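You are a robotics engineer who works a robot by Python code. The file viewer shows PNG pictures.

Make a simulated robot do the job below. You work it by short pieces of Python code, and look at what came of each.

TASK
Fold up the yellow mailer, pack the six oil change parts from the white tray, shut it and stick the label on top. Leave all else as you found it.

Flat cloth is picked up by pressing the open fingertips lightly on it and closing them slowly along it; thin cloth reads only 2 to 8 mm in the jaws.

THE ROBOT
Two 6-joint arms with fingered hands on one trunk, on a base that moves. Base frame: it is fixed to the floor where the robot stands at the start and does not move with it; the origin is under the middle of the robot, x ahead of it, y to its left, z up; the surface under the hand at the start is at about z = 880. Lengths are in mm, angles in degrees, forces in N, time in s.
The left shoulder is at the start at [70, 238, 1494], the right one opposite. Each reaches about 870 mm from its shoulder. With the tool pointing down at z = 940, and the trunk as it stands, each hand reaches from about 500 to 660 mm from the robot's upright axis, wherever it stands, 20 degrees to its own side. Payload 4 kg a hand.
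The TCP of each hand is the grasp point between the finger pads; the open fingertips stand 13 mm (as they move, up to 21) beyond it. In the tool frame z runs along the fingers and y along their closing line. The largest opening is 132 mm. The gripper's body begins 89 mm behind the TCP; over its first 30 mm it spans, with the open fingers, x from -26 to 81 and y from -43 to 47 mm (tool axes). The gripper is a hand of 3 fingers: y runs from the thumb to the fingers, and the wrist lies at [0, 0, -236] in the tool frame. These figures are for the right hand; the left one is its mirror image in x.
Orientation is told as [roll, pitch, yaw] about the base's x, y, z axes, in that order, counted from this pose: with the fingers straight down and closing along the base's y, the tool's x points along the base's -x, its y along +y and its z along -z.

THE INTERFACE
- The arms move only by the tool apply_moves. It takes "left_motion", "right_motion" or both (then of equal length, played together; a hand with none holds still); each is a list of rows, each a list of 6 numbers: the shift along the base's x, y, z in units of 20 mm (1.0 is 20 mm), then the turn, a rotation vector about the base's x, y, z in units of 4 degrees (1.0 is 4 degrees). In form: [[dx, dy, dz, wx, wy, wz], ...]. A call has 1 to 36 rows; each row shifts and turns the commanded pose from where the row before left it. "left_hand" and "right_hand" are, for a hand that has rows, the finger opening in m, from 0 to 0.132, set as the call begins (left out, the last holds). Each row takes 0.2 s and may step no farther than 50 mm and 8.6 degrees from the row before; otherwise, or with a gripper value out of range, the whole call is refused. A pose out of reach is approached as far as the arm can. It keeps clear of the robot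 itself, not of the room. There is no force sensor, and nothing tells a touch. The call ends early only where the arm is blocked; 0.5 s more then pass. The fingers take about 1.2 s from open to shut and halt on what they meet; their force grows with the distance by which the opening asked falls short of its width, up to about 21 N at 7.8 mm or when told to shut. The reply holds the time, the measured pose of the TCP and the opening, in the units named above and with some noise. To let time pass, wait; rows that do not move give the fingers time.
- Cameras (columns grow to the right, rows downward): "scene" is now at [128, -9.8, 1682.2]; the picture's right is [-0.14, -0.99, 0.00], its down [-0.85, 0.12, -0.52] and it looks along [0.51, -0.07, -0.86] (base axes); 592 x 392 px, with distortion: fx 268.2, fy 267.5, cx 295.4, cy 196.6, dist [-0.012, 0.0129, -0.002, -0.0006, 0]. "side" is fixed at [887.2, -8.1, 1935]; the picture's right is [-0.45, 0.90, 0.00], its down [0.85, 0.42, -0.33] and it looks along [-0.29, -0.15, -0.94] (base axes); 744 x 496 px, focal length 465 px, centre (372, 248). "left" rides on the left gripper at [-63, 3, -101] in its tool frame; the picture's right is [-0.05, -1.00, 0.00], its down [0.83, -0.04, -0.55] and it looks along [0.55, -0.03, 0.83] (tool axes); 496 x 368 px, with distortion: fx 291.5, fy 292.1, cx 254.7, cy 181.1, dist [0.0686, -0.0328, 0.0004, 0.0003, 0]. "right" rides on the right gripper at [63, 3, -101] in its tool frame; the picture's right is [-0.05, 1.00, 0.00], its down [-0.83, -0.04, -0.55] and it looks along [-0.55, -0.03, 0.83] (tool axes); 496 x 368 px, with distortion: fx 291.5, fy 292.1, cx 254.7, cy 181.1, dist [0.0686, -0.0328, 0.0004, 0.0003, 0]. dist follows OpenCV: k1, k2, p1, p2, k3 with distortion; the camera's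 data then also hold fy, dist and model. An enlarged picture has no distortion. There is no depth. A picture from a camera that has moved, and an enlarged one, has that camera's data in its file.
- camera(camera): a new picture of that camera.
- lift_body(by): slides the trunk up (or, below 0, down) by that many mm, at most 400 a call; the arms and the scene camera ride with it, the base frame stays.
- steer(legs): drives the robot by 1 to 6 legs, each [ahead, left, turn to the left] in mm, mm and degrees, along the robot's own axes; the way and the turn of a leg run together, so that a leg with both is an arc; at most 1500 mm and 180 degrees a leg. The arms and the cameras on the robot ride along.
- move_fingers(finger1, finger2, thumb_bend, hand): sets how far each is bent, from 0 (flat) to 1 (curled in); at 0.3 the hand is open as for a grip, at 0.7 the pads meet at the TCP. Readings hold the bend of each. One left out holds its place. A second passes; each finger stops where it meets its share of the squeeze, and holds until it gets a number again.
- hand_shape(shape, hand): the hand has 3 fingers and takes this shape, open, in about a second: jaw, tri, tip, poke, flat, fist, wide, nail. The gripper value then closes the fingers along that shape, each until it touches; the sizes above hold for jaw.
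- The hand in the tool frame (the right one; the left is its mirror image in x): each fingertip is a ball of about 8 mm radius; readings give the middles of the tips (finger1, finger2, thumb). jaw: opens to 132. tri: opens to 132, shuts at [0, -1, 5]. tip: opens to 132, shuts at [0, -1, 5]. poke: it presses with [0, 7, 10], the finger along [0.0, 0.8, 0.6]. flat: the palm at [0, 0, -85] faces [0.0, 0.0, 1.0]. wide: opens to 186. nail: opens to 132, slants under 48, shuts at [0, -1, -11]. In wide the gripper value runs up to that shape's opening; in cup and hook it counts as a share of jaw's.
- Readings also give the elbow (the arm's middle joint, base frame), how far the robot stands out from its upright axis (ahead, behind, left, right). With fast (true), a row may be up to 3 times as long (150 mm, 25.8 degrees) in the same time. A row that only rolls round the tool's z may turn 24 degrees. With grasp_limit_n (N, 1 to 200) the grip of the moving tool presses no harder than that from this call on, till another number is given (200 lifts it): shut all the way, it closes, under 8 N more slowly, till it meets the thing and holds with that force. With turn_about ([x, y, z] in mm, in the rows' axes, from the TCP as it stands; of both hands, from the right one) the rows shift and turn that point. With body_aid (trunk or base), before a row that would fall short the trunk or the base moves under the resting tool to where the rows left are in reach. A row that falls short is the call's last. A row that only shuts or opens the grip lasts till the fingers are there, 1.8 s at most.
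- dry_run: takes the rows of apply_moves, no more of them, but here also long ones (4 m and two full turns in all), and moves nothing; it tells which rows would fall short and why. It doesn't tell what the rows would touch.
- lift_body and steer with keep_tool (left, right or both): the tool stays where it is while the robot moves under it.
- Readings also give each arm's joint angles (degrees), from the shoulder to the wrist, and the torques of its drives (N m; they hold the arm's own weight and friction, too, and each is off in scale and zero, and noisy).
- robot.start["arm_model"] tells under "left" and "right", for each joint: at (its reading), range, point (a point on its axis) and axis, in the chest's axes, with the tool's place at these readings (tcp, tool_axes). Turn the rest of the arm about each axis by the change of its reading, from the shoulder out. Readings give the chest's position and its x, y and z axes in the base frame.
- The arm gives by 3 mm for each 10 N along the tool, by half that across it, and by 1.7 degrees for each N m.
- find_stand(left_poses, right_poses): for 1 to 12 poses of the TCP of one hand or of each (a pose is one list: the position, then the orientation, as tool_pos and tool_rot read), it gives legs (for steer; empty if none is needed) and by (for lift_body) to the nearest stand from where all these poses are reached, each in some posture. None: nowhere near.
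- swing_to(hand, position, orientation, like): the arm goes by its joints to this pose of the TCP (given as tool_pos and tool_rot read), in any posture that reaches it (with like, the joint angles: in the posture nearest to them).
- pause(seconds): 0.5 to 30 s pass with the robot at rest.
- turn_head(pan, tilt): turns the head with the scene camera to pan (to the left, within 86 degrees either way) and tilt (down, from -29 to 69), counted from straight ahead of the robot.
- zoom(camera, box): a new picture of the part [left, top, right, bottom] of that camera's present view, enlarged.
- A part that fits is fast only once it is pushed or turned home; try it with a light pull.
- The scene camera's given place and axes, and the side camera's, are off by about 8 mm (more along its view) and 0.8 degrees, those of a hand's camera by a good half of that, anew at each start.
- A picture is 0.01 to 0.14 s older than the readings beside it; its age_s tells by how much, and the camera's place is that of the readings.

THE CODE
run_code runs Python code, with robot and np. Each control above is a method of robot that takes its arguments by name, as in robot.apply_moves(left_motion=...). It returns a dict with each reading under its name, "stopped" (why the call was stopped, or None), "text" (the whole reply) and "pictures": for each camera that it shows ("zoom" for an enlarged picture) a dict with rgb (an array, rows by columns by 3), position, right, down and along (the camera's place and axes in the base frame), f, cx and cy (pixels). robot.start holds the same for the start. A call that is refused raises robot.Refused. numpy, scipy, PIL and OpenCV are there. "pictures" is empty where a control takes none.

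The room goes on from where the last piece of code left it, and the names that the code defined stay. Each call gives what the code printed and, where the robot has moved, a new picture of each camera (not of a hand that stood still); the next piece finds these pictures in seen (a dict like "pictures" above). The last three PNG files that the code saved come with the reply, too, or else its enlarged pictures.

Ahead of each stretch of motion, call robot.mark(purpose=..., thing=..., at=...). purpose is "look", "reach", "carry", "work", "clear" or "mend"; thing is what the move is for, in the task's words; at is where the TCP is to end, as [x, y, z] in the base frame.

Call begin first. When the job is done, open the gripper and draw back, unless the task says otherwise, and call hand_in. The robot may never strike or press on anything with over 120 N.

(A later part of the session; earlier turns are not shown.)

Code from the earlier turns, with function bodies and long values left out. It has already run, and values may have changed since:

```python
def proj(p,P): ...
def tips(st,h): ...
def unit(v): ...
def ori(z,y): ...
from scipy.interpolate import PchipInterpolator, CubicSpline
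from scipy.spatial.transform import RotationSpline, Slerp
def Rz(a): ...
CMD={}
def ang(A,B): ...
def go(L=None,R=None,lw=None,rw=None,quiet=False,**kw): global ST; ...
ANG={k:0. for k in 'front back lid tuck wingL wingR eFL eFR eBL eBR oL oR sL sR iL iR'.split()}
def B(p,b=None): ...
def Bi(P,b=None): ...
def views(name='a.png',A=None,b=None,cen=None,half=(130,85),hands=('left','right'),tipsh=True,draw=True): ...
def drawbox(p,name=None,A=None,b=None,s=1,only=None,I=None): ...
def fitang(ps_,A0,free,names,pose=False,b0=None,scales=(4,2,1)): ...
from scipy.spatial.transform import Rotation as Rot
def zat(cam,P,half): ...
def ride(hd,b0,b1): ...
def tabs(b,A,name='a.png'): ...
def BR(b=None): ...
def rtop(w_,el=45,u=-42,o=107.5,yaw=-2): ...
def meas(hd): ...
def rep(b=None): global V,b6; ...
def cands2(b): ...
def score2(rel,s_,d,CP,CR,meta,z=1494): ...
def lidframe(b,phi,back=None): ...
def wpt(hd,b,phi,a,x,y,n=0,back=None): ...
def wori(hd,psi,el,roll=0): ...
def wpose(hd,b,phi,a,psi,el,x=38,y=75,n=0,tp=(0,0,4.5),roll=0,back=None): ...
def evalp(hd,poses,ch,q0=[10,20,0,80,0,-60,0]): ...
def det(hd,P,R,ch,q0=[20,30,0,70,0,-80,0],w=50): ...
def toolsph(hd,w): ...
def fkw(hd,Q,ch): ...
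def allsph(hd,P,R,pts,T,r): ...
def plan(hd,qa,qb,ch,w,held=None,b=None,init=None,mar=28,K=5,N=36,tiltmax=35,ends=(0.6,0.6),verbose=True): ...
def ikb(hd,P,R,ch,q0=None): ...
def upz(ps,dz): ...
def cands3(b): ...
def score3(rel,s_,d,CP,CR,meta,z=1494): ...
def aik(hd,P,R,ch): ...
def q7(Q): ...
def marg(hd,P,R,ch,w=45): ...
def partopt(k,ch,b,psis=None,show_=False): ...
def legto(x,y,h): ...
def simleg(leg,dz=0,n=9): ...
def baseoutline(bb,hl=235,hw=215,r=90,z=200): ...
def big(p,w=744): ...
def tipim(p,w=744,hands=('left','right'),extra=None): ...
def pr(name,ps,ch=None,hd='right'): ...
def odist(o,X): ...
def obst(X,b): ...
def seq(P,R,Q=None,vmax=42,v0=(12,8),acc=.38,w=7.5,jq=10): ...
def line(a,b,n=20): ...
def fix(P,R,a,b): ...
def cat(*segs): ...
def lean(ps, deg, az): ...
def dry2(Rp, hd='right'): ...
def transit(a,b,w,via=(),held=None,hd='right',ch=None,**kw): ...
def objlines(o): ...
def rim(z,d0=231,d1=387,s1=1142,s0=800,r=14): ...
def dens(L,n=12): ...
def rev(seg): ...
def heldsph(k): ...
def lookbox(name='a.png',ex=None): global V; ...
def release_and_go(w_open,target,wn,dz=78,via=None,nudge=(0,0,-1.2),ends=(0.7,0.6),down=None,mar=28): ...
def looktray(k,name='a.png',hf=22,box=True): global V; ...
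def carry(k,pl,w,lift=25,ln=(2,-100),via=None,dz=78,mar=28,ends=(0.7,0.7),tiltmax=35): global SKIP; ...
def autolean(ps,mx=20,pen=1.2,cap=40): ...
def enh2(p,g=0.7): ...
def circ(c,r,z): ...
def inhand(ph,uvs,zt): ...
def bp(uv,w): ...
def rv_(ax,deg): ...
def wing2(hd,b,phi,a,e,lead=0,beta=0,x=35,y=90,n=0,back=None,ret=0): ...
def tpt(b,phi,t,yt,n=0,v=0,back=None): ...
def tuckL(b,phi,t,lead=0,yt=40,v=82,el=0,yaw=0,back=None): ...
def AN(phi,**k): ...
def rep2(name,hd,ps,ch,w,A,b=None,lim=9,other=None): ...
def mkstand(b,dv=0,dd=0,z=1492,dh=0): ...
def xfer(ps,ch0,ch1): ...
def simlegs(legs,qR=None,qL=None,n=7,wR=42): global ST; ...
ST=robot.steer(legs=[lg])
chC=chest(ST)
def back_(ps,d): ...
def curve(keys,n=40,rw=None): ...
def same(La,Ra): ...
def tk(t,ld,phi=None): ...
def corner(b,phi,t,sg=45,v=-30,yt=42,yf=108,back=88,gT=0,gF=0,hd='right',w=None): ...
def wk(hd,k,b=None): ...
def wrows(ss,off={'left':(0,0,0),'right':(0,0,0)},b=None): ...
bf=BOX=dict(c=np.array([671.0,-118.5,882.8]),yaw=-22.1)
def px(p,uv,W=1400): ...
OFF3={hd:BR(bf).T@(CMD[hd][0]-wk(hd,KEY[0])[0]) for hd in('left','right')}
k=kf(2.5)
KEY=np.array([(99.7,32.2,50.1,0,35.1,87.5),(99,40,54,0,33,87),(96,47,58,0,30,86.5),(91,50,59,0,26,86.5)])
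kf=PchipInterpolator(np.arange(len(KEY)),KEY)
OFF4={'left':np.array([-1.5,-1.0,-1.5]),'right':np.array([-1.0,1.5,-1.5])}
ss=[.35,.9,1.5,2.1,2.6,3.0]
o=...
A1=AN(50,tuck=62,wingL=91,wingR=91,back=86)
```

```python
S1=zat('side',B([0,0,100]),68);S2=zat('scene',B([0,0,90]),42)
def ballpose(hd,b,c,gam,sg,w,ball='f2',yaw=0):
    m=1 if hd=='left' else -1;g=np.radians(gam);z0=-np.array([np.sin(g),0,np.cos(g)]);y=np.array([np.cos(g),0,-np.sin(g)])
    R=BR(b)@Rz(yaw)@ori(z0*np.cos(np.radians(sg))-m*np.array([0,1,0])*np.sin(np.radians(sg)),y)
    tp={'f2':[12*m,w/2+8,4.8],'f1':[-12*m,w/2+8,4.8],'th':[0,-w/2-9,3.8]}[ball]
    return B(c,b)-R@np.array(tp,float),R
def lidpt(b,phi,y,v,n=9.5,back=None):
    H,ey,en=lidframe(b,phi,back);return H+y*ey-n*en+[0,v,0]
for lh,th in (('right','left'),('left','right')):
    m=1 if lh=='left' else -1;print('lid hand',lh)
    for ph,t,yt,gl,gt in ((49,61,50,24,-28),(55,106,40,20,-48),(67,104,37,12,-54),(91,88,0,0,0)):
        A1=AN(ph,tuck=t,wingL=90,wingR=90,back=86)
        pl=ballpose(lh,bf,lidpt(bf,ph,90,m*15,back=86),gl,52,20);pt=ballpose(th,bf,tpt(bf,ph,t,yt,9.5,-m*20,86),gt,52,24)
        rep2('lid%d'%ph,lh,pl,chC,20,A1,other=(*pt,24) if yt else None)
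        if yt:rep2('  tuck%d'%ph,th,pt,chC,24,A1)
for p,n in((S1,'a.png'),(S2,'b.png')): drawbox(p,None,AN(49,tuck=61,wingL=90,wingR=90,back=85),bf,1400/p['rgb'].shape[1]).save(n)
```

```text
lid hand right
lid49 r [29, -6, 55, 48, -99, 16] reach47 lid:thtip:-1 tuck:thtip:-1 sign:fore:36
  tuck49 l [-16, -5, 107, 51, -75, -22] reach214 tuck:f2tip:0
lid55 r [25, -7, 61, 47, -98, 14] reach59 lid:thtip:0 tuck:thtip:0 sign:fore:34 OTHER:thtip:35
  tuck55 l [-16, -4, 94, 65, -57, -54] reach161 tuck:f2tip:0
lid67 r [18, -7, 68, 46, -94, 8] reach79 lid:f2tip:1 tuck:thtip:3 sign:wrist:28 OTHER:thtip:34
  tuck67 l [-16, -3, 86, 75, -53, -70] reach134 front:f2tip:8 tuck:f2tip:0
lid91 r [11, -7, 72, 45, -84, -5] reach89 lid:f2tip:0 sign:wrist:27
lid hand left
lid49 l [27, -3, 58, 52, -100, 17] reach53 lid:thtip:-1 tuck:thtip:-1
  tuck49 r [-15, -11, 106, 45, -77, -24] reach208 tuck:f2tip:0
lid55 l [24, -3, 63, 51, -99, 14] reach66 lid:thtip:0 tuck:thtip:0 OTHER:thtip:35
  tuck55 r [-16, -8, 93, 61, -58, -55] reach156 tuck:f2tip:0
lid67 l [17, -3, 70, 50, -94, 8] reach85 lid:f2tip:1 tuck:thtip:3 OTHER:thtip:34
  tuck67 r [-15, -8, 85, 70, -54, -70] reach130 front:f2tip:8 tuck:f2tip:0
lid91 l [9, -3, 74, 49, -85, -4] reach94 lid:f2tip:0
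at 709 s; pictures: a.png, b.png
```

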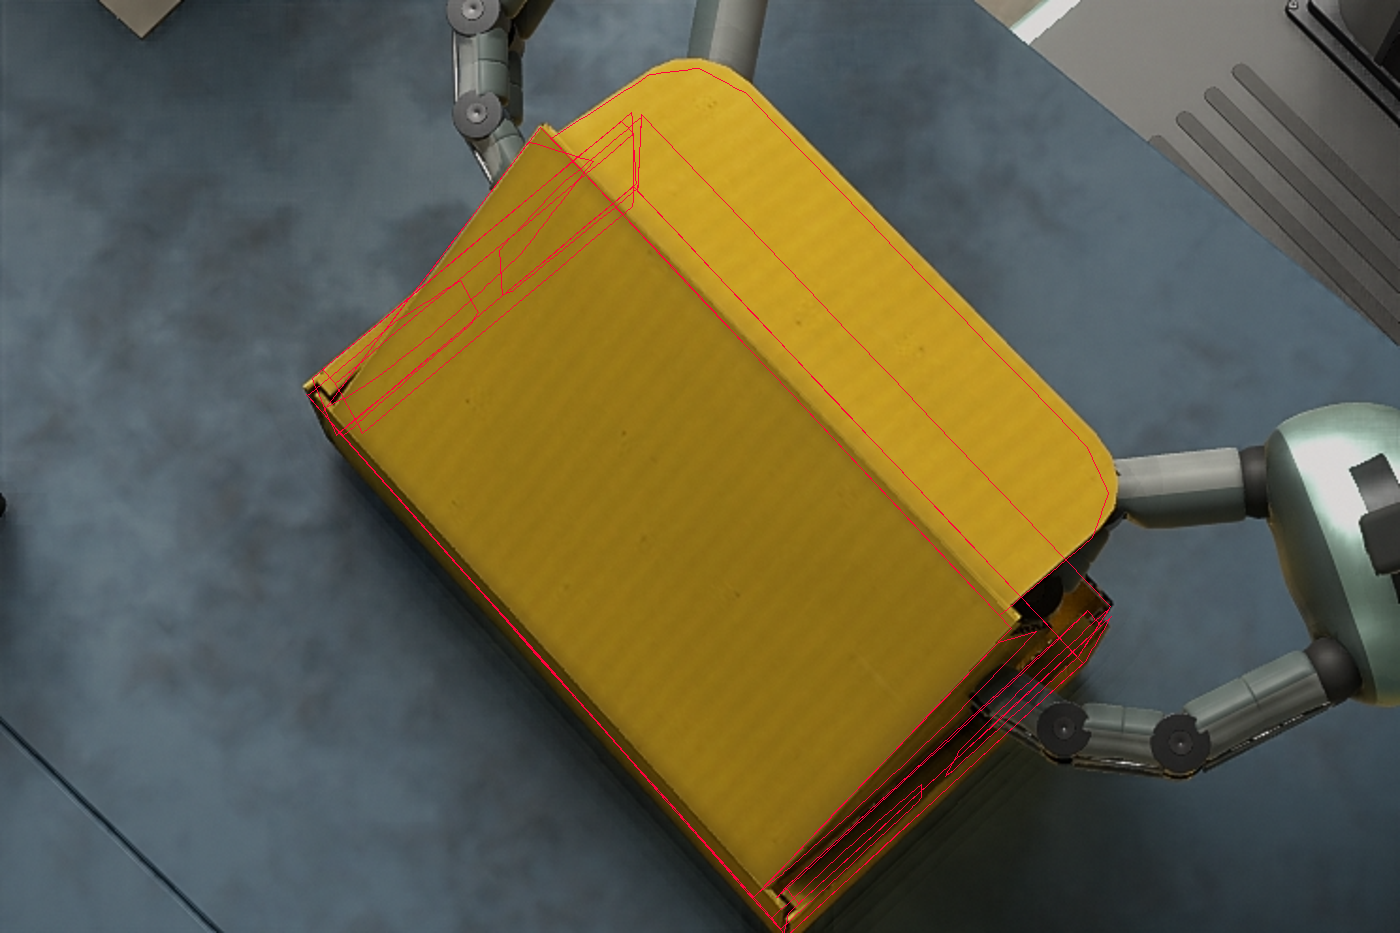

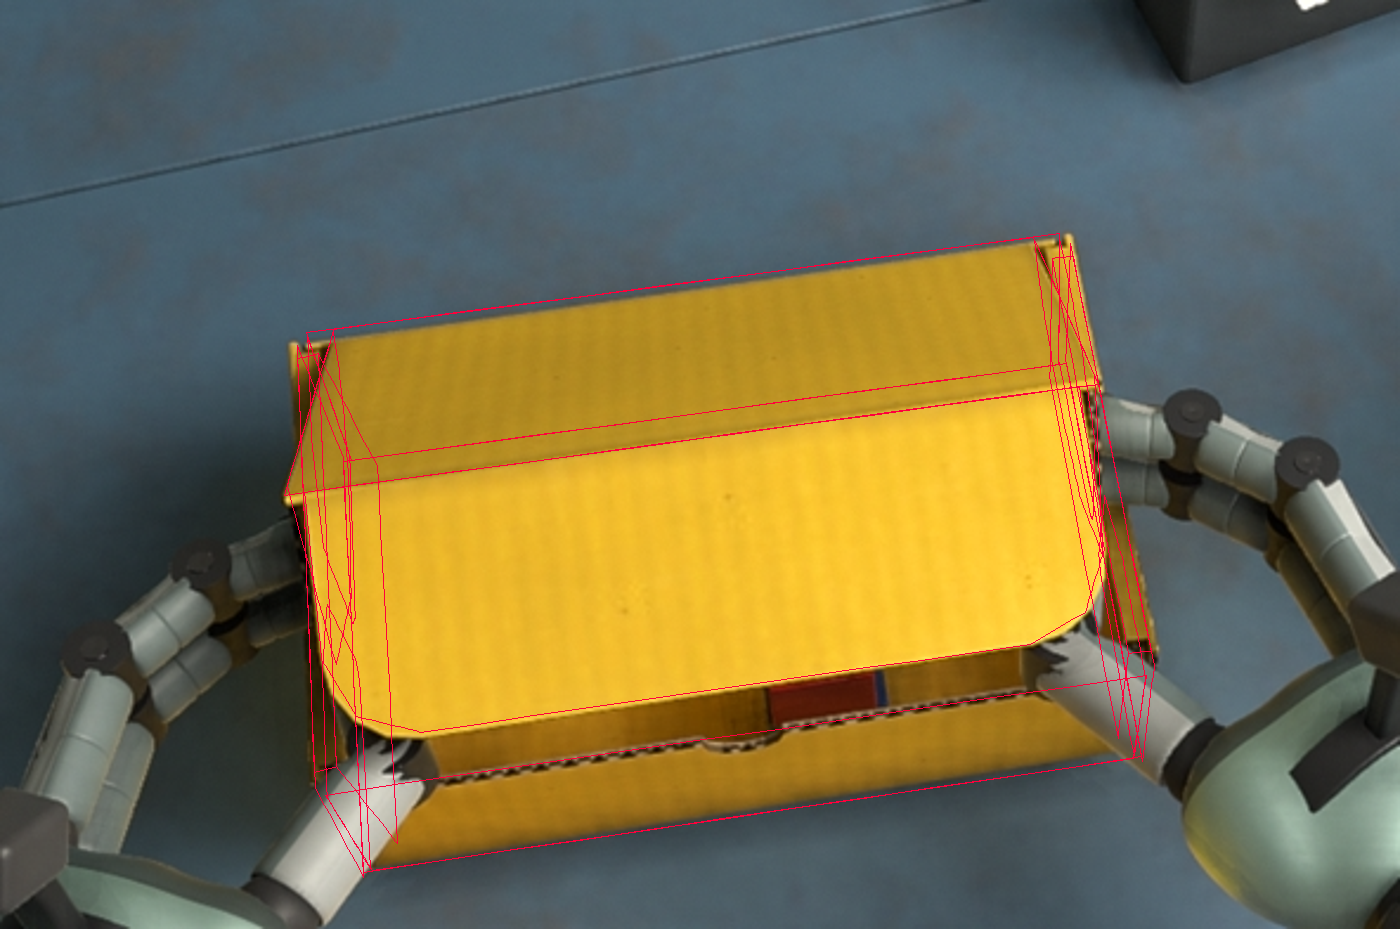

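```python
ANG.update(back=85.7,lid=90+49-85.7,tuck=60,wingL=90,wingR=90);BK=85.7;A1=dict(ANG)
vL,vR,yL=8,-28,88
def lidL(ph,gam,n=9.5,y=None,v=None,back=None): return ballpose('left',bf,lidpt(bf,ph,yL if y is None else y,vL if v is None else v,n,BK if back is None else back),gam,53,4)
def tuckR(ph,t,yt,gam,n=9.5,back=None): return ballpose('right',bf,tpt(bf,ph,t,yt,n,vR,BK if back is None else back),gam,55,24)
for ph,t,yt,gl,gt in ((49,60,50,29,-28),(55,106,40,25,-48),(67,104,37,16,-54),(91,88,0,0,0)):
    A2=AN(ph,tuck=t,wingL=90,wingR=90,back=BK);pl=lidL(ph,gl);pt=tuckR(ph,t,yt,gt)
    rep2('lid%d'%ph,'left',pl,chC,4,A2,other=(*pt,24) if yt else None)
    if yt:rep2('  tuck%d'%ph,'right',pt,chC,24,A2)
k0=CMD['left'];tg=lidL(49,29,n=22);sl=Slerp([0,1],Rot.from_matrix([k0[1],tg[1]]));print(ang(k0[1],tg[1]),Bi(k0[0]),Bi(tg[0]))
Rb=BR(bf)
keys=[k0,(k0[0]+Rb@[-27,3,5],k0[1]),(k0[0]+Rb@[-42,30,17],sl(.08).as_matrix()),(B([-48,143,165]),sl(.45).as_matrix()),(B([-2,88,180]),sl(.85).as_matrix()),tg]
PL,RL=curve(keys,60);QL=aik('left',PL,RL,chC)[0];rl=seq(PL,RL,QL,w=8,v0=(8,8),vmax=36)
for ps in rl: rep2(str(Bi(ps[0]).round()),'left',ps,chC,18,A1,lim=22,other=(*CMD['right'],3))
```

```text
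lid49 l [34, -3, 46, 53, -99, 16] reach29 lid:f2tip:1
  tuck49 r [-14, -7, 104, 52, -77, -25] reach201 tuck:f2tip:0
lid55 l [29, -3, 52, 52, -98, 15] reach41 lid:f2tip:1
  tuck55 r [-14, -6, 90, 66, -60, -57] reach148 tuck:f2tip:0
lid67 l [21, -3, 63, 51, -94, 9] reach64 lid:f2tip:1
  tuck67 r [-14, -5, 83, 74, -56, -72] reach123 front:f2tip:9 lid:f2:9 tuck:f2tip:0
lid91 l [12, -4, 70, 50, -84, -5] reach84 lid:f2tip:1
81.24512175778922 [-25.7 103.3  98.3] [ 17.5   4.6 158.2]
[-35. 102.  99.] l [-21, -3, 84, 122, -30, -38] reach125 tuck:th:14 wingL:f2tip:4 oL:f2tip:7 sL:f2tip:7 iL:f2tip:8
[-48. 104. 102.] l [-23, -3, 86, 122, -31, -38] reach132 tuck:th:14 wingL:f2tip:5 oL:f2tip:10 sL:f2tip:10 iL:f2tip:11
[-60. 118. 107.] l [-25, 1, 89, 119, -31, -32] reach144 tuck:th:14 wingL:thtip:16 oL:f2tip:21 sL:f2tip:21
[-68. 133. 116.] l [-27, 6, 94, 112, -32, -20] reach160 tuck:th:19
[-66. 135. 125.] l [-26, 9, 96, 102, -35, -7] reach171 tuck:thtip:16
[-61. 137. 139.] l [-23, 14, 99, 93, -40, 6] reach182 tuck:thtip:15
[-54. 140. 155.] l [-19, 18, 101, 88, -47, 16] reach187 
[-48. 143. 165.] l [-14, 21, 100, 86, -56, 22] reach183 
[-41. 140. 170.] l [-8, 21, 96, 84, -66, 25] reach171 
[-30. 130. 174.] l [-1, 19, 92, 80, -76, 27] reach154 
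[-17. 114. 178.] l [7, 15, 86, 75, -85, 28] reach132 lid:f2tip:16 tuck:thtip:20 wingL:f2tip:16
[ -6.  96. 180.] l [15, 11, 78, 70, -94, 27] reach106 lid:f2tip:17 tuck:thtip:22 wingL:f2tip:17
[  5.  70. 179.] l [22, 6, 69, 64, -99, 24] reach80 
[ 13.  44. 173.] l [27, 2, 60, 59, -101, 22] reach59 
[ 16.  26. 167.] l [31, 0, 53, 56, -100, 20] reach44 lid:f2tip:21
[ 17.  13. 162.] l [33, -2, 48, 54, -100, 18] reach34 lid:f2tip:17 tuck:thtip:21
[ 18.   5. 158.] l [35, -3, 45, 53, -99, 17] reach28 lid:f2tip:15 tuck:thtip:20
at 709 s; pictures: none, as the robot has not moved
```

```python
tg=lidL(49,25,n=24);sl=Slerp([0,1],Rot.from_matrix([k0[1],tg[1]]))
keys=[k0,(k0[0]+Rb@[-27,2,5],k0[1]),(k0[0]+Rb@[-42,32,17],sl(.08).as_matrix()),(B([-46,148,168]),sl(.48).as_matrix()),(B([0,90,187]),sl(.87).as_matrix()),tg]
PL,RL=curve(keys,60);QL=aik('left',PL,RL,chC)[0];rl=seq(PL,RL,QL,w=8,v0=(8,8),vmax=36)
for ps in rl[3:]: rep2(str(Bi(ps[0]).round()),'left',ps,chC,18,A1,lim=20,other=(*CMD['right'],3))
rep2('c','left',lidL(49,25),chC,4,A1,lim=12)
robot.mark(purpose='reach',thing='top of the mailer lid',at=tg[0].round().tolist())
go(L=[k0]+rl,lw=18)
V=views('a.png',A1,bf,half=(70,50),cen=B([0,0,100]))
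print([Bi(p).round(1) for p in tips(ST,'left')],[Bi(p).round(1) for p in tips(ST,'right')])
```

```text
[-68. 136. 116.] l [-27, 6, 93, 113, -32, -21] reach159 
[-66. 138. 125.] l [-26, 10, 96, 103, -35, -8] reach170 tuck:thtip:19
[-61. 141. 139.] l [-23, 15, 99, 94, -40, 5] reach181 tuck:thtip:18
[-53. 145. 155.] l [-19, 19, 100, 89, -48, 15] reach186 
[-47. 148. 167.] l [-14, 22, 99, 87, -57, 21] reach182 
[-40. 146. 174.] l [-8, 22, 97, 84, -66, 24] reach171 
[-29. 135. 179.] l [-1, 20, 92, 80, -76, 25] reach156 
[-16. 118. 184.] l [7, 16, 87, 75, -86, 26] reach135 
[ -4.  98. 187.] l [15, 11, 79, 69, -95, 25] reach109 
[  7.  70. 185.] l [22, 6, 70, 63, -100, 23] reach85 
[ 14.  43. 178.] l [26, 2, 63, 58, -100, 21] reach66 
[ 17.  25. 170.] l [29, 0, 58, 55, -100, 18] reach53 
[ 18.  13. 164.] l [31, -2, 53, 54, -99, 17] reach44 
[ 18.   5. 159.] l [32, -3, 50, 53, -99, 16] reach38 lid:thtip:17 tuck:thtip:20
c l [30, -3, 51, 52, -98, 15] reach40 lid:f2tip:1 tuck:th:9
t 714.6 stopped None base [204.9, 59.7, -22.7] chest z 1492.6
left [ 691.9 -118.7 1043.1] err [2.7 2.2 0.8] [ 0.1  0.1 -0.1] w 17.0 q [ 31.6  -2.7  52.4  52.7 -99.4  16.7] 
    tq [13.33, -0.24, 6.23, 0.64, -0.02, 0.09] tips [[-11.7, 17.0, 4.6], [12.5, 16.5, 4.5], [-0.3, -18.6, 4.9]]
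[array([ 37.6,  -3.1, 159. ]), array([ 29. ,  11.6, 141.8]), array([  1.4,   3.6, 165.7])] [array([ -16.1, -106.7,  111.5]), array([ -17.8, -107.5,   88.6]), array([-23.8, -93.9, 101.1])]
at 715 s; pictures: scene, left, side, a.png
```

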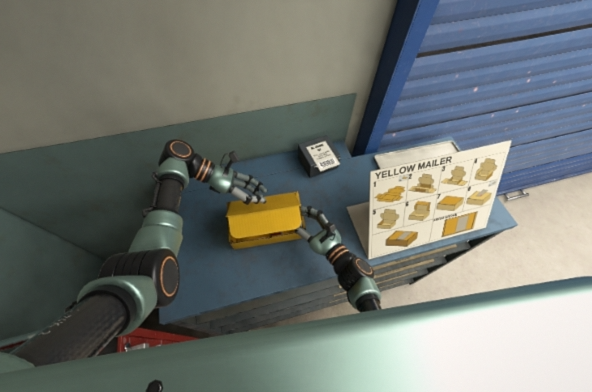

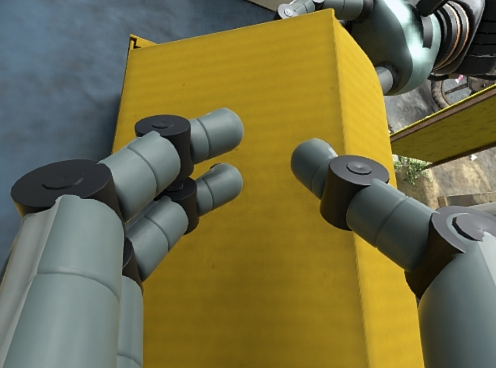

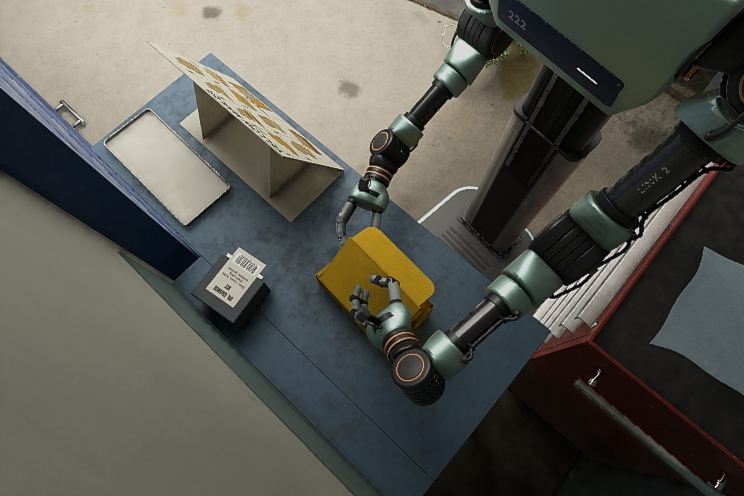

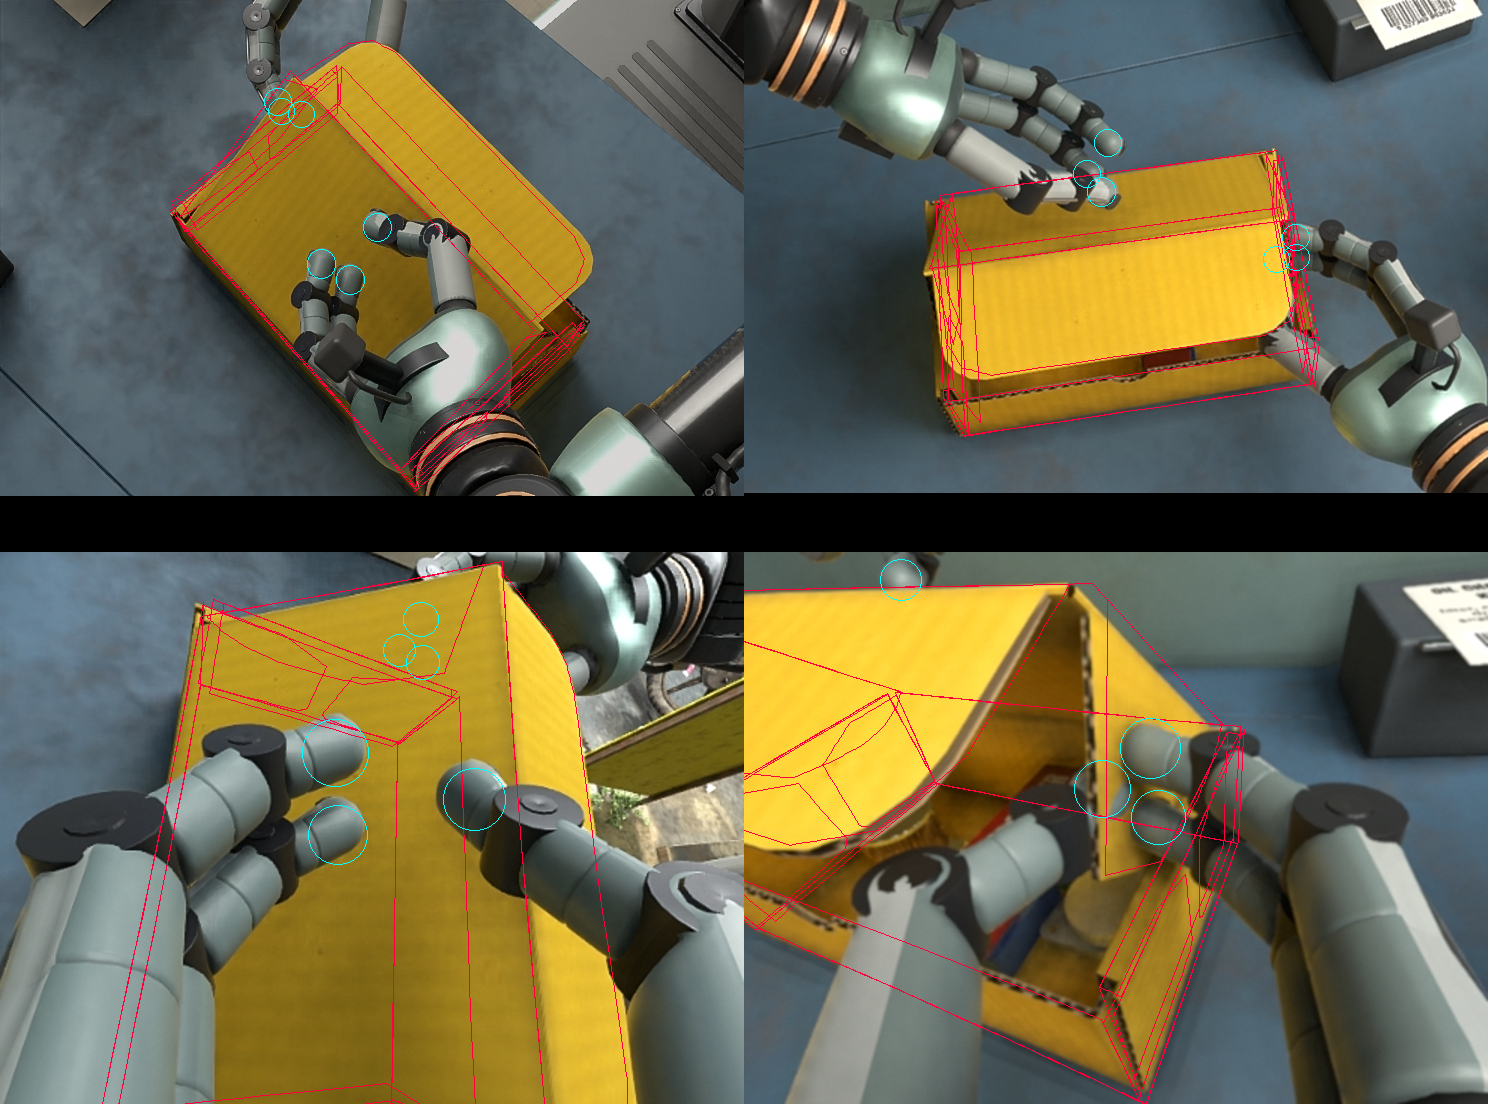

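```python
A_,b_=fitang([V['side'],V['scene']],A1,['lid','back','tuck'],['base','front','lid','tuck','oL','oR'],pose=True,b0=dict(c=B([0,2,0]),yaw=bf['yaw']),scales=(2,1));print('  phi',A_['back']+A_['lid']-90,Bi(b_['c']))
S1=zat('side',B([0,0,100]),68);S2=zat('scene',B([0,0,90]),42)
for p,n in((S1,'a.png'),(S2,'b.png')): drawbox(p,None,A_,b_,1400/p['rgb'].shape[1]).save(n)
k0=CMD['right'];tgR=tuckR(49,60,50,-28,n=24);sl=Slerp([0,1],Rot.from_matrix([k0[1],tgR[1]]));print(ang(k0[1],tgR[1]),Bi(k0[0]),Bi(tgR[0]))
keys=[k0,(k0[0]+Rb@[-27,-1,5],k0[1]),(k0[0]+Rb@[-46,-30,17],sl(.08).as_matrix()),(B([-98,-138,155]),sl(.5).as_matrix()),(B([-106,-90,170]),sl(.85).as_matrix()),tgR]
PR_,RR_=curve(keys,60);QR=aik('right',PR_,RR_,chC)[0];rr=seq(PR_,RR_,QR,w=8,v0=(8,8),vmax=36)
for ps in rr: rep2(str(Bi(ps[0]).round()),'right',ps,chC,22,A1,lim=22,other=(*lidL(49,25),4))
```

```text
{'lid': -1.1, 'back': 125.0, 'tuck': 96.1} [ 675.5 -114.   -20.8] inliers 0.33
  phi 33.963611299823015 [2.5 5.9 0. ]
71.27206325442911 [ -25.2 -102.8   98.3] [-104.6  -25.   161.5]
[ -34. -101.   99.] r [-20, -7, 83, 117, -31, -38] reach121 tuck:th:13 wingR:f2tip:5 oR:f2tip:7 sR:f2tip:7 iR:f2tip:9
[ -47. -102.  102.] r [-22, -7, 85, 117, -31, -38] reach128 tuck:th:13 wingR:f2tip:5 oR:f2tip:10 sR:f2tip:10 iR:f2tip:12
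[ -60. -114.  107.] r [-24, -5, 88, 116, -32, -36] reach138 tuck:th:14 wingR:f2tip:18 oR:f2tip:19 sR:f2tip:19
[ -72. -133.  116.] r [-26, 0, 91, 114, -34, -32] reach152 tuck:th:20
[ -80. -136.  125.] r [-27, 4, 95, 108, -37, -28] reach163 tuck:thtip:21
[ -89. -138.  137.] r [-27, 7, 98, 102, -40, -25] reach178 
[ -95. -139.  149.] r [-27, 11, 102, 97, -43, -21] reach191 
[ -98. -137.  156.] r [-26, 13, 104, 92, -47, -19] reach199 
[-101. -126.  163.] r [-24, 13, 106, 85, -52, -17] reach208 
[-103. -109.  168.] r [-22, 11, 108, 78, -58, -16] reach216 
[-106.  -91.  170.] r [-19, 8, 109, 70, -66, -16] reach221 
[-107.  -65.  169.] r [-18, 2, 110, 62, -71, -18] reach223 
[-107.  -47.  167.] r [-16, -3, 109, 57, -75, -20] reach221 tuck:f2tip:21
[-106.  -34.  164.] r [-15, -6, 108, 53, -77, -22] reach218 tuck:f2tip:18
[-105.  -25.  162.] r [-15, -8, 107, 51, -78, -23] reach214 tuck:f2tip:15
at 715 s; pictures: a.png, b.png
```

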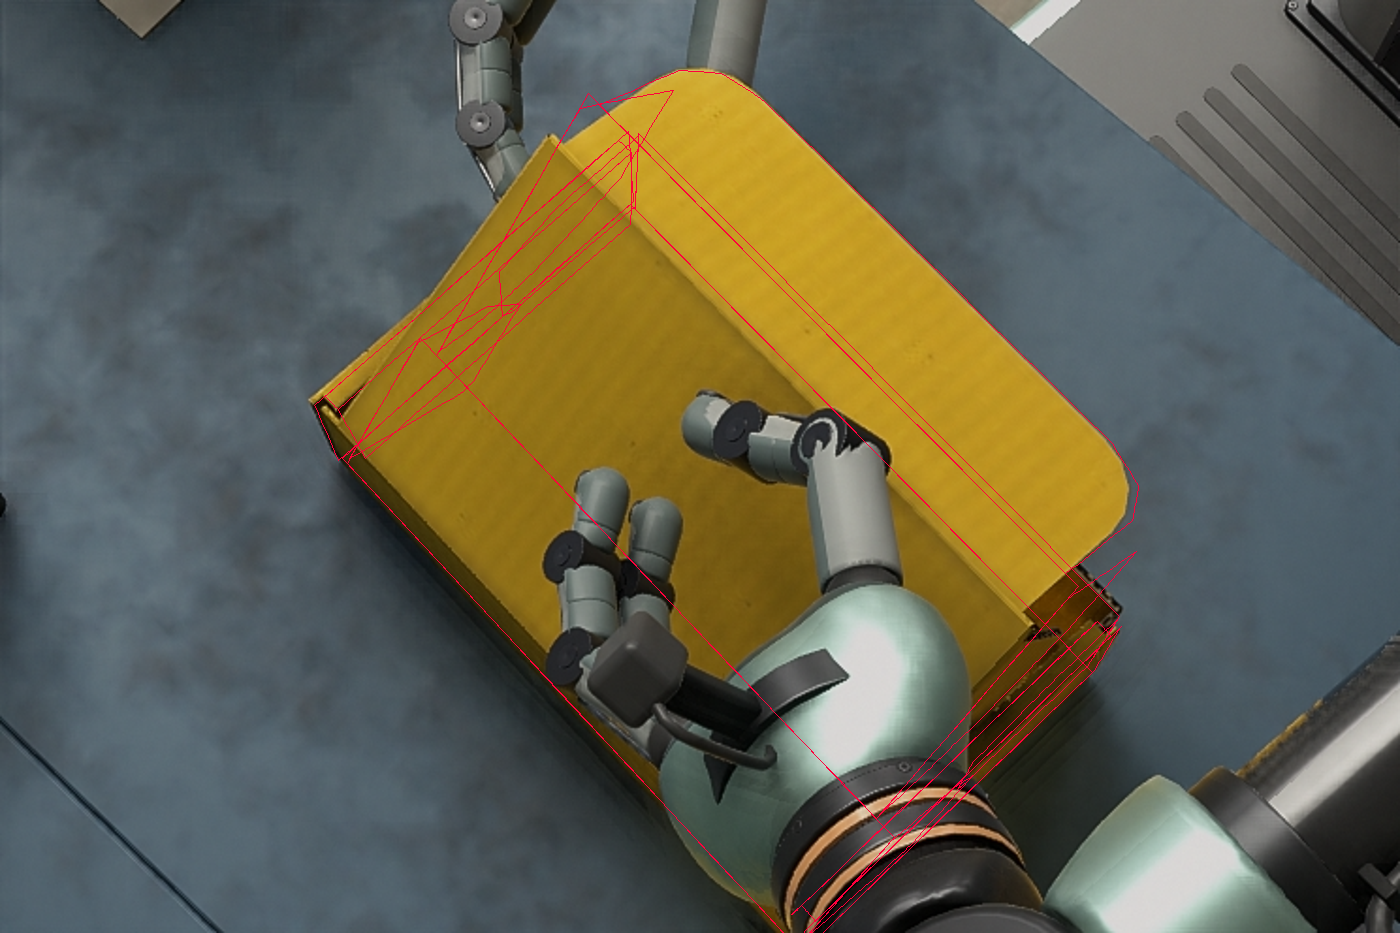

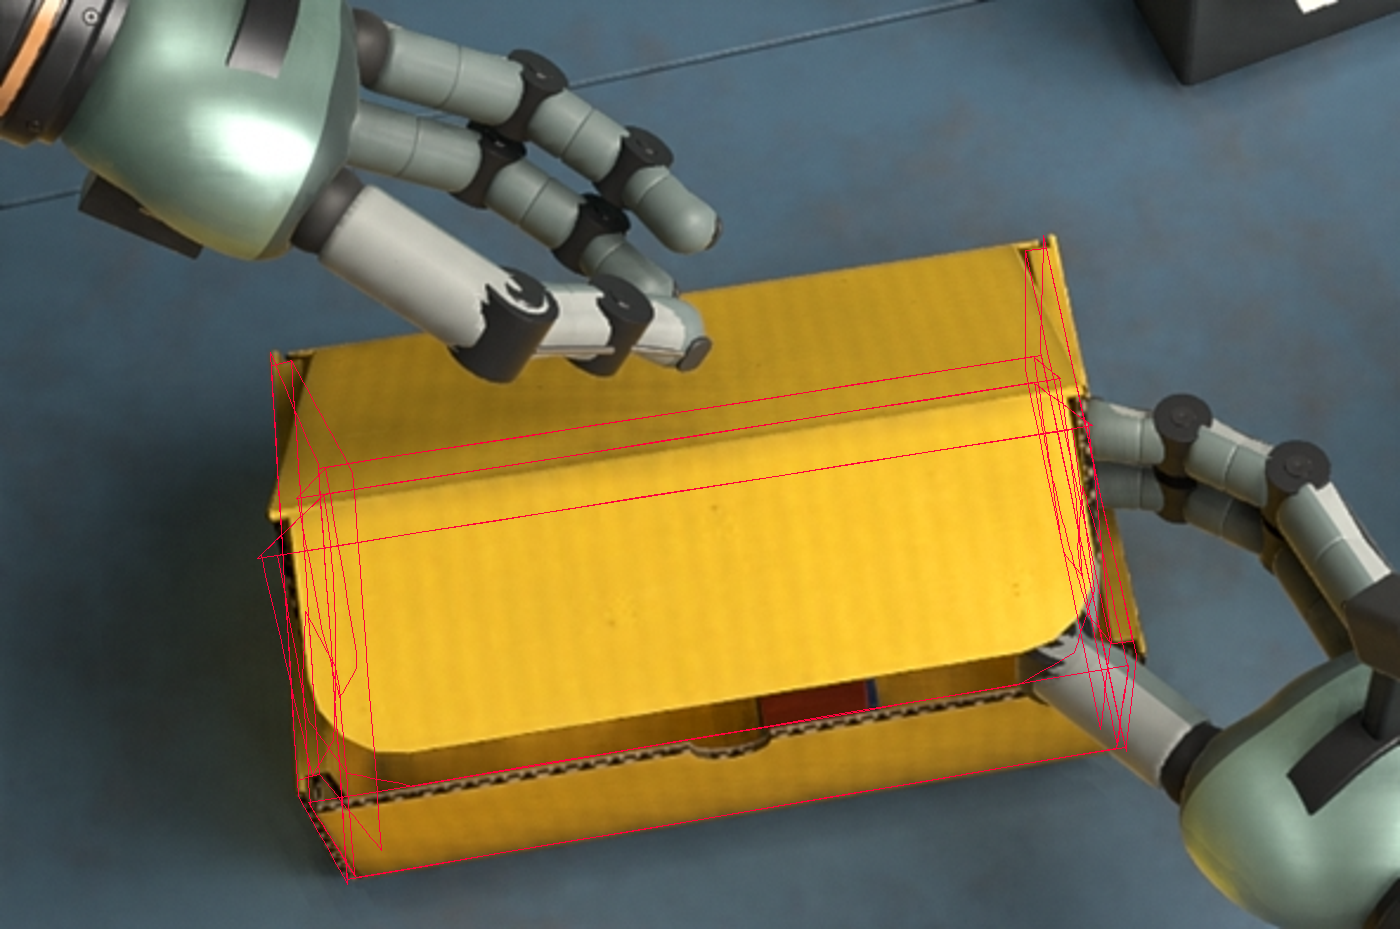

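```python
from scipy.optimize import least_squares
def feat(n,x):
    b=dict(c=np.array([x[0],x[1],882.8]),yaw=x[2]);bk,ph,t,fr=x[3:7];H,ey,en=lidframe(b,ph,bk);sg=1 if n[-1]=='L' else -1;n0=n[:-1]
    fu=-67-69.3*np.cos(np.radians(fr))
    P={'K':tpt(b,ph,t,0,.7,103*sg,bk),'BT':H+[0.5,112.5*sg,1],'FT':[fu,112*sg,68.5],'FB':[-68.5,113*sg,-2],'TT':tpt(b,ph,t,63,.7,70*sg,bk),'H':H+[0,103*sg,1]}[n0]
    return B(P,b)
def hfit(obs,x0,free=range(7),W=1400):
    free=list(free)
    def res(z):
        x=np.array(x0,float);x[free]=z;o=[]
        for p,n,uv in obs:
            q=px(p,uv,W);sc=np.linalg.norm(B([0,0,70])-p['position'])/p['f']
            if n[-1] in 'LR': o+=list((proj(p,feat(n,x))-q)*sc)
            else:
                a_,b2=proj(p,feat(n+'L',x)),proj(p,feat(n+'R',x));d=unit(b2-a_);o.append(((q-a_)[0]*d[1]-(q-a_)[1]*d[0])*sc)
        return np.array(o)
    r=least_squares(res,np.array(x0,float)[free]);x=np.array(x0,float);x[free]=r.x;print('x,y,yaw,back,phi,t,front',x.round(1),'rms',r.fun.std().round(2),'max',abs(r.fun).max().round(1));return x
def setx(x):
    global bf,BOX,BK,Rb
    bf=BOX=dict(c=np.array([x[0],x[1],882.8]),yaw=x[2]);BK=x[3];Rb=BR(bf);ANG.update(back=x[3],lid=90+x[4]-x[3],tuck=x[5],front=x[6])
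obs=[(S1,'KR',(553,137)),(S1,'KL',(1035,625)),(S1,'BTR',(313,402)),(S1,'FTL',(1119,608)),(S1,'TT',(800,132)),(S1,'TT',(1050,380)),
 (S2,'KL',(272,516)),(S2,'KR',(1086,392)),(S2,'BTL',(275,354)),(S2,'BTR',(1053,239)),(S2,'FBL',(350,880)),(S2,'FBR',(1127,748)),(S2,'FTL',(312,810)),(S2,'FTR',(1143,657)),(S2,'TT',(420,750)),(S2,'TT',(1020,652))]
X_=hfit(obs,[673,-115,-21,86,49,60,86])
```

```text
x,y,yaw,back,phi,t,front [ 676.1 -116.   -20.7   90.9   48.7   58.5   85.2] rms 1.01 max 2.4
at 715 s; pictures: none, as the robot has not moved
```

```python
X_[3]=90.3;setx(X_);A1=dict(ANG);ph1,t1=48.7,58.5
eL=np.array([2.7,2.2,0.8])
cL=lidL(ph1,25,n=8.5);cL=(cL[0]-eL,cL[1])
k0=CMD['right'];tgR=tuckR(ph1,t1,50,-28,n=22);sl=Slerp([0,1],Rot.from_matrix([k0[1],tgR[1]]))
keys=[k0,(k0[0]+Rb@[-27,-1,5],k0[1]),(k0[0]+Rb@[-46,-30,17],sl(.08).as_matrix()),(B([-102,-140,155]),sl(.5).as_matrix()),(B([-111,-92,172]),sl(.85).as_matrix()),tgR]
PR_,RR_=curve(keys,60);QR=aik('right',PR_,RR_,chC)[0];rr=seq(PR_,RR_,QR,w=8,v0=(8,8),vmax=36)
for ps in rr[::2]+rr[-1:]: rep2(str(Bi(ps[0]).round()),'right',ps,chC,22,A1,lim=18,other=(*cL,4))
print(Bi(cL[0])-Bi(CMD['left'][0]))
robot.mark(purpose='work',thing='top of the mailer lid',at=cL[0].round().tolist())
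go(L=seq(*line(CMD['left'],cL),v0=(7,4)),lw=4)
H,ey,en=lidframe(bf,ph1,BK);print([((Bi(p)-H)@np.array([ey,-en]).T).round(1) for p in tips(ST,'left')])
```

```text
[ -41. -105.   99.] r [-20, -7, 83, 117, -31, -38] reach122 tuck:th:16 wingR:thtip:8 oR:f2tip:9 sR:f2tip:9 iR:f2tip:11
[ -67. -118.  107.] r [-24, -4, 88, 116, -32, -36] reach139 tuck:th:17 wingR:thtip:18
[ -86. -139.  125.] r [-26, 4, 94, 108, -37, -28] reach163 
[-100. -141.  149.] r [-26, 11, 101, 97, -44, -21] reach188 
[-105. -128.  164.] r [-23, 14, 105, 85, -53, -17] reach206 
[-111.  -93.  172.] r [-19, 8, 109, 70, -67, -17] reach220 
[-111.  -47.  169.] r [-16, -2, 109, 57, -76, -20] reach219 
[-109.  -25.  162.] r [-14, -8, 107, 51, -79, -23] reach212 tuck:f2tip:13
[-109.  -25.  162.] r [-14, -8, 107, 51, -79, -23] reach212 tuck:f2tip:13
[-13.3   1.5 -12. ]
t 715.7 stopped None base [204.9, 59.8, -22.7] chest z 1492.6
left [ 681.4 -112.7 1030.4] err [4.2 2.  0.1] [-0.  -0.1 -0.1] w 5.9 q [ 27.9  -2.6  55.8  52.8 -98.3  17.1] 
    tq [11.21, -1.78, 5.57, 0.53, -0.49, 0.12] tips [[-11.4, 8.2, 3.7], [12.0, 9.1, 3.4], [-0.8, -6.9, 3.2]]
[array([93.6, 27. ]), array([87.5,  9.5]), array([105.8,  14.9])]
at 716 s; pictures: scene, left, side
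```

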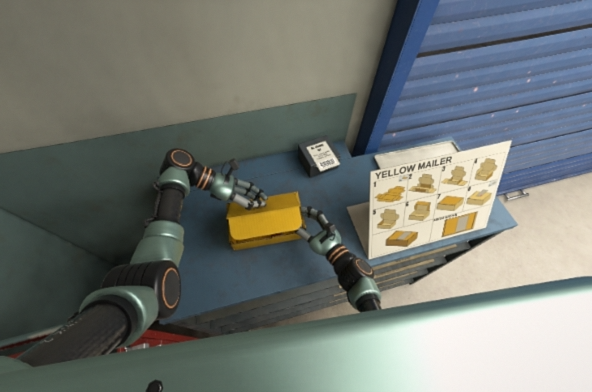

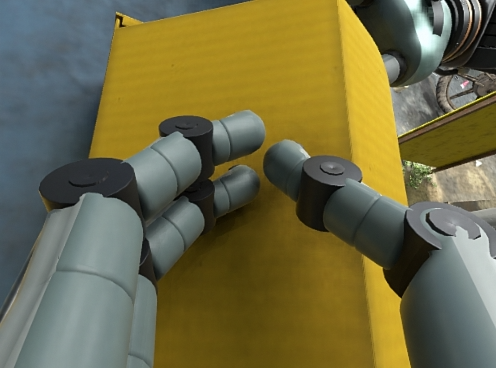

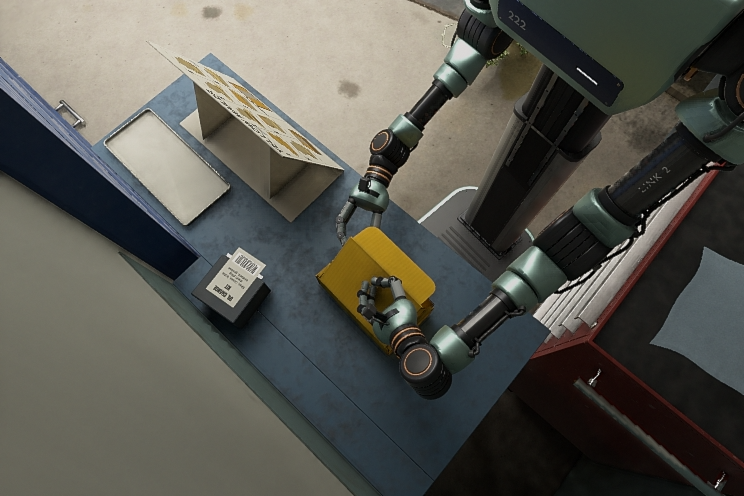

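```python
robot.mark(purpose='reach',thing='tuck flap of the mailer lid',at=tgR[0].round().tolist())
go(R=[k0]+rr,rw=22)
S1=zat('side',B([0,0,100]),68);S2=zat('scene',B([0,0,90]),42)
for p,n in((S1,'a.png'),(S2,'b.png')): drawbox(p,None,A1,bf,1400/p['rgb'].shape[1]).save(n)
print([((Bi(p)-H)@np.array([ey,-en]).T).round(1) for p in tips(ST,'left')],[Bi(p).round(1) for p in tips(ST,'right')],tpt(bf,ph1,t1,50,22,vR,BK))
```

```text
t 720.9 stopped None base [204.9, 59.8, -22.7] chest z 1492.8
right [ 568.3 -101.  1044.7] err [ 2.9 -0.  -0.2] [-0.1 -0.2 -0. ] w 21.4 q [-14.3  -7.7 107.4  51.  -79.5 -23.5] 
    tq [4.9, -3.01, 6.93, 0.66, 0.14, -0.05] tips [[12.3, 19.3, 5.6], [-12.0, 19.9, 5.9], [-0.1, -20.2, 4.1]]
[array([91.4, 26.5]), array([86.6,  7.9]), array([109.3,  12.7])] [array([-92.4, -12.4, 177.1]), array([-82.4, -26.1, 159.7]), array([-122.8,  -20.7,  150.2])] [-85.3 -28.  160.3]
at 721 s; pictures: scene, right, side, a.png, b.png
```

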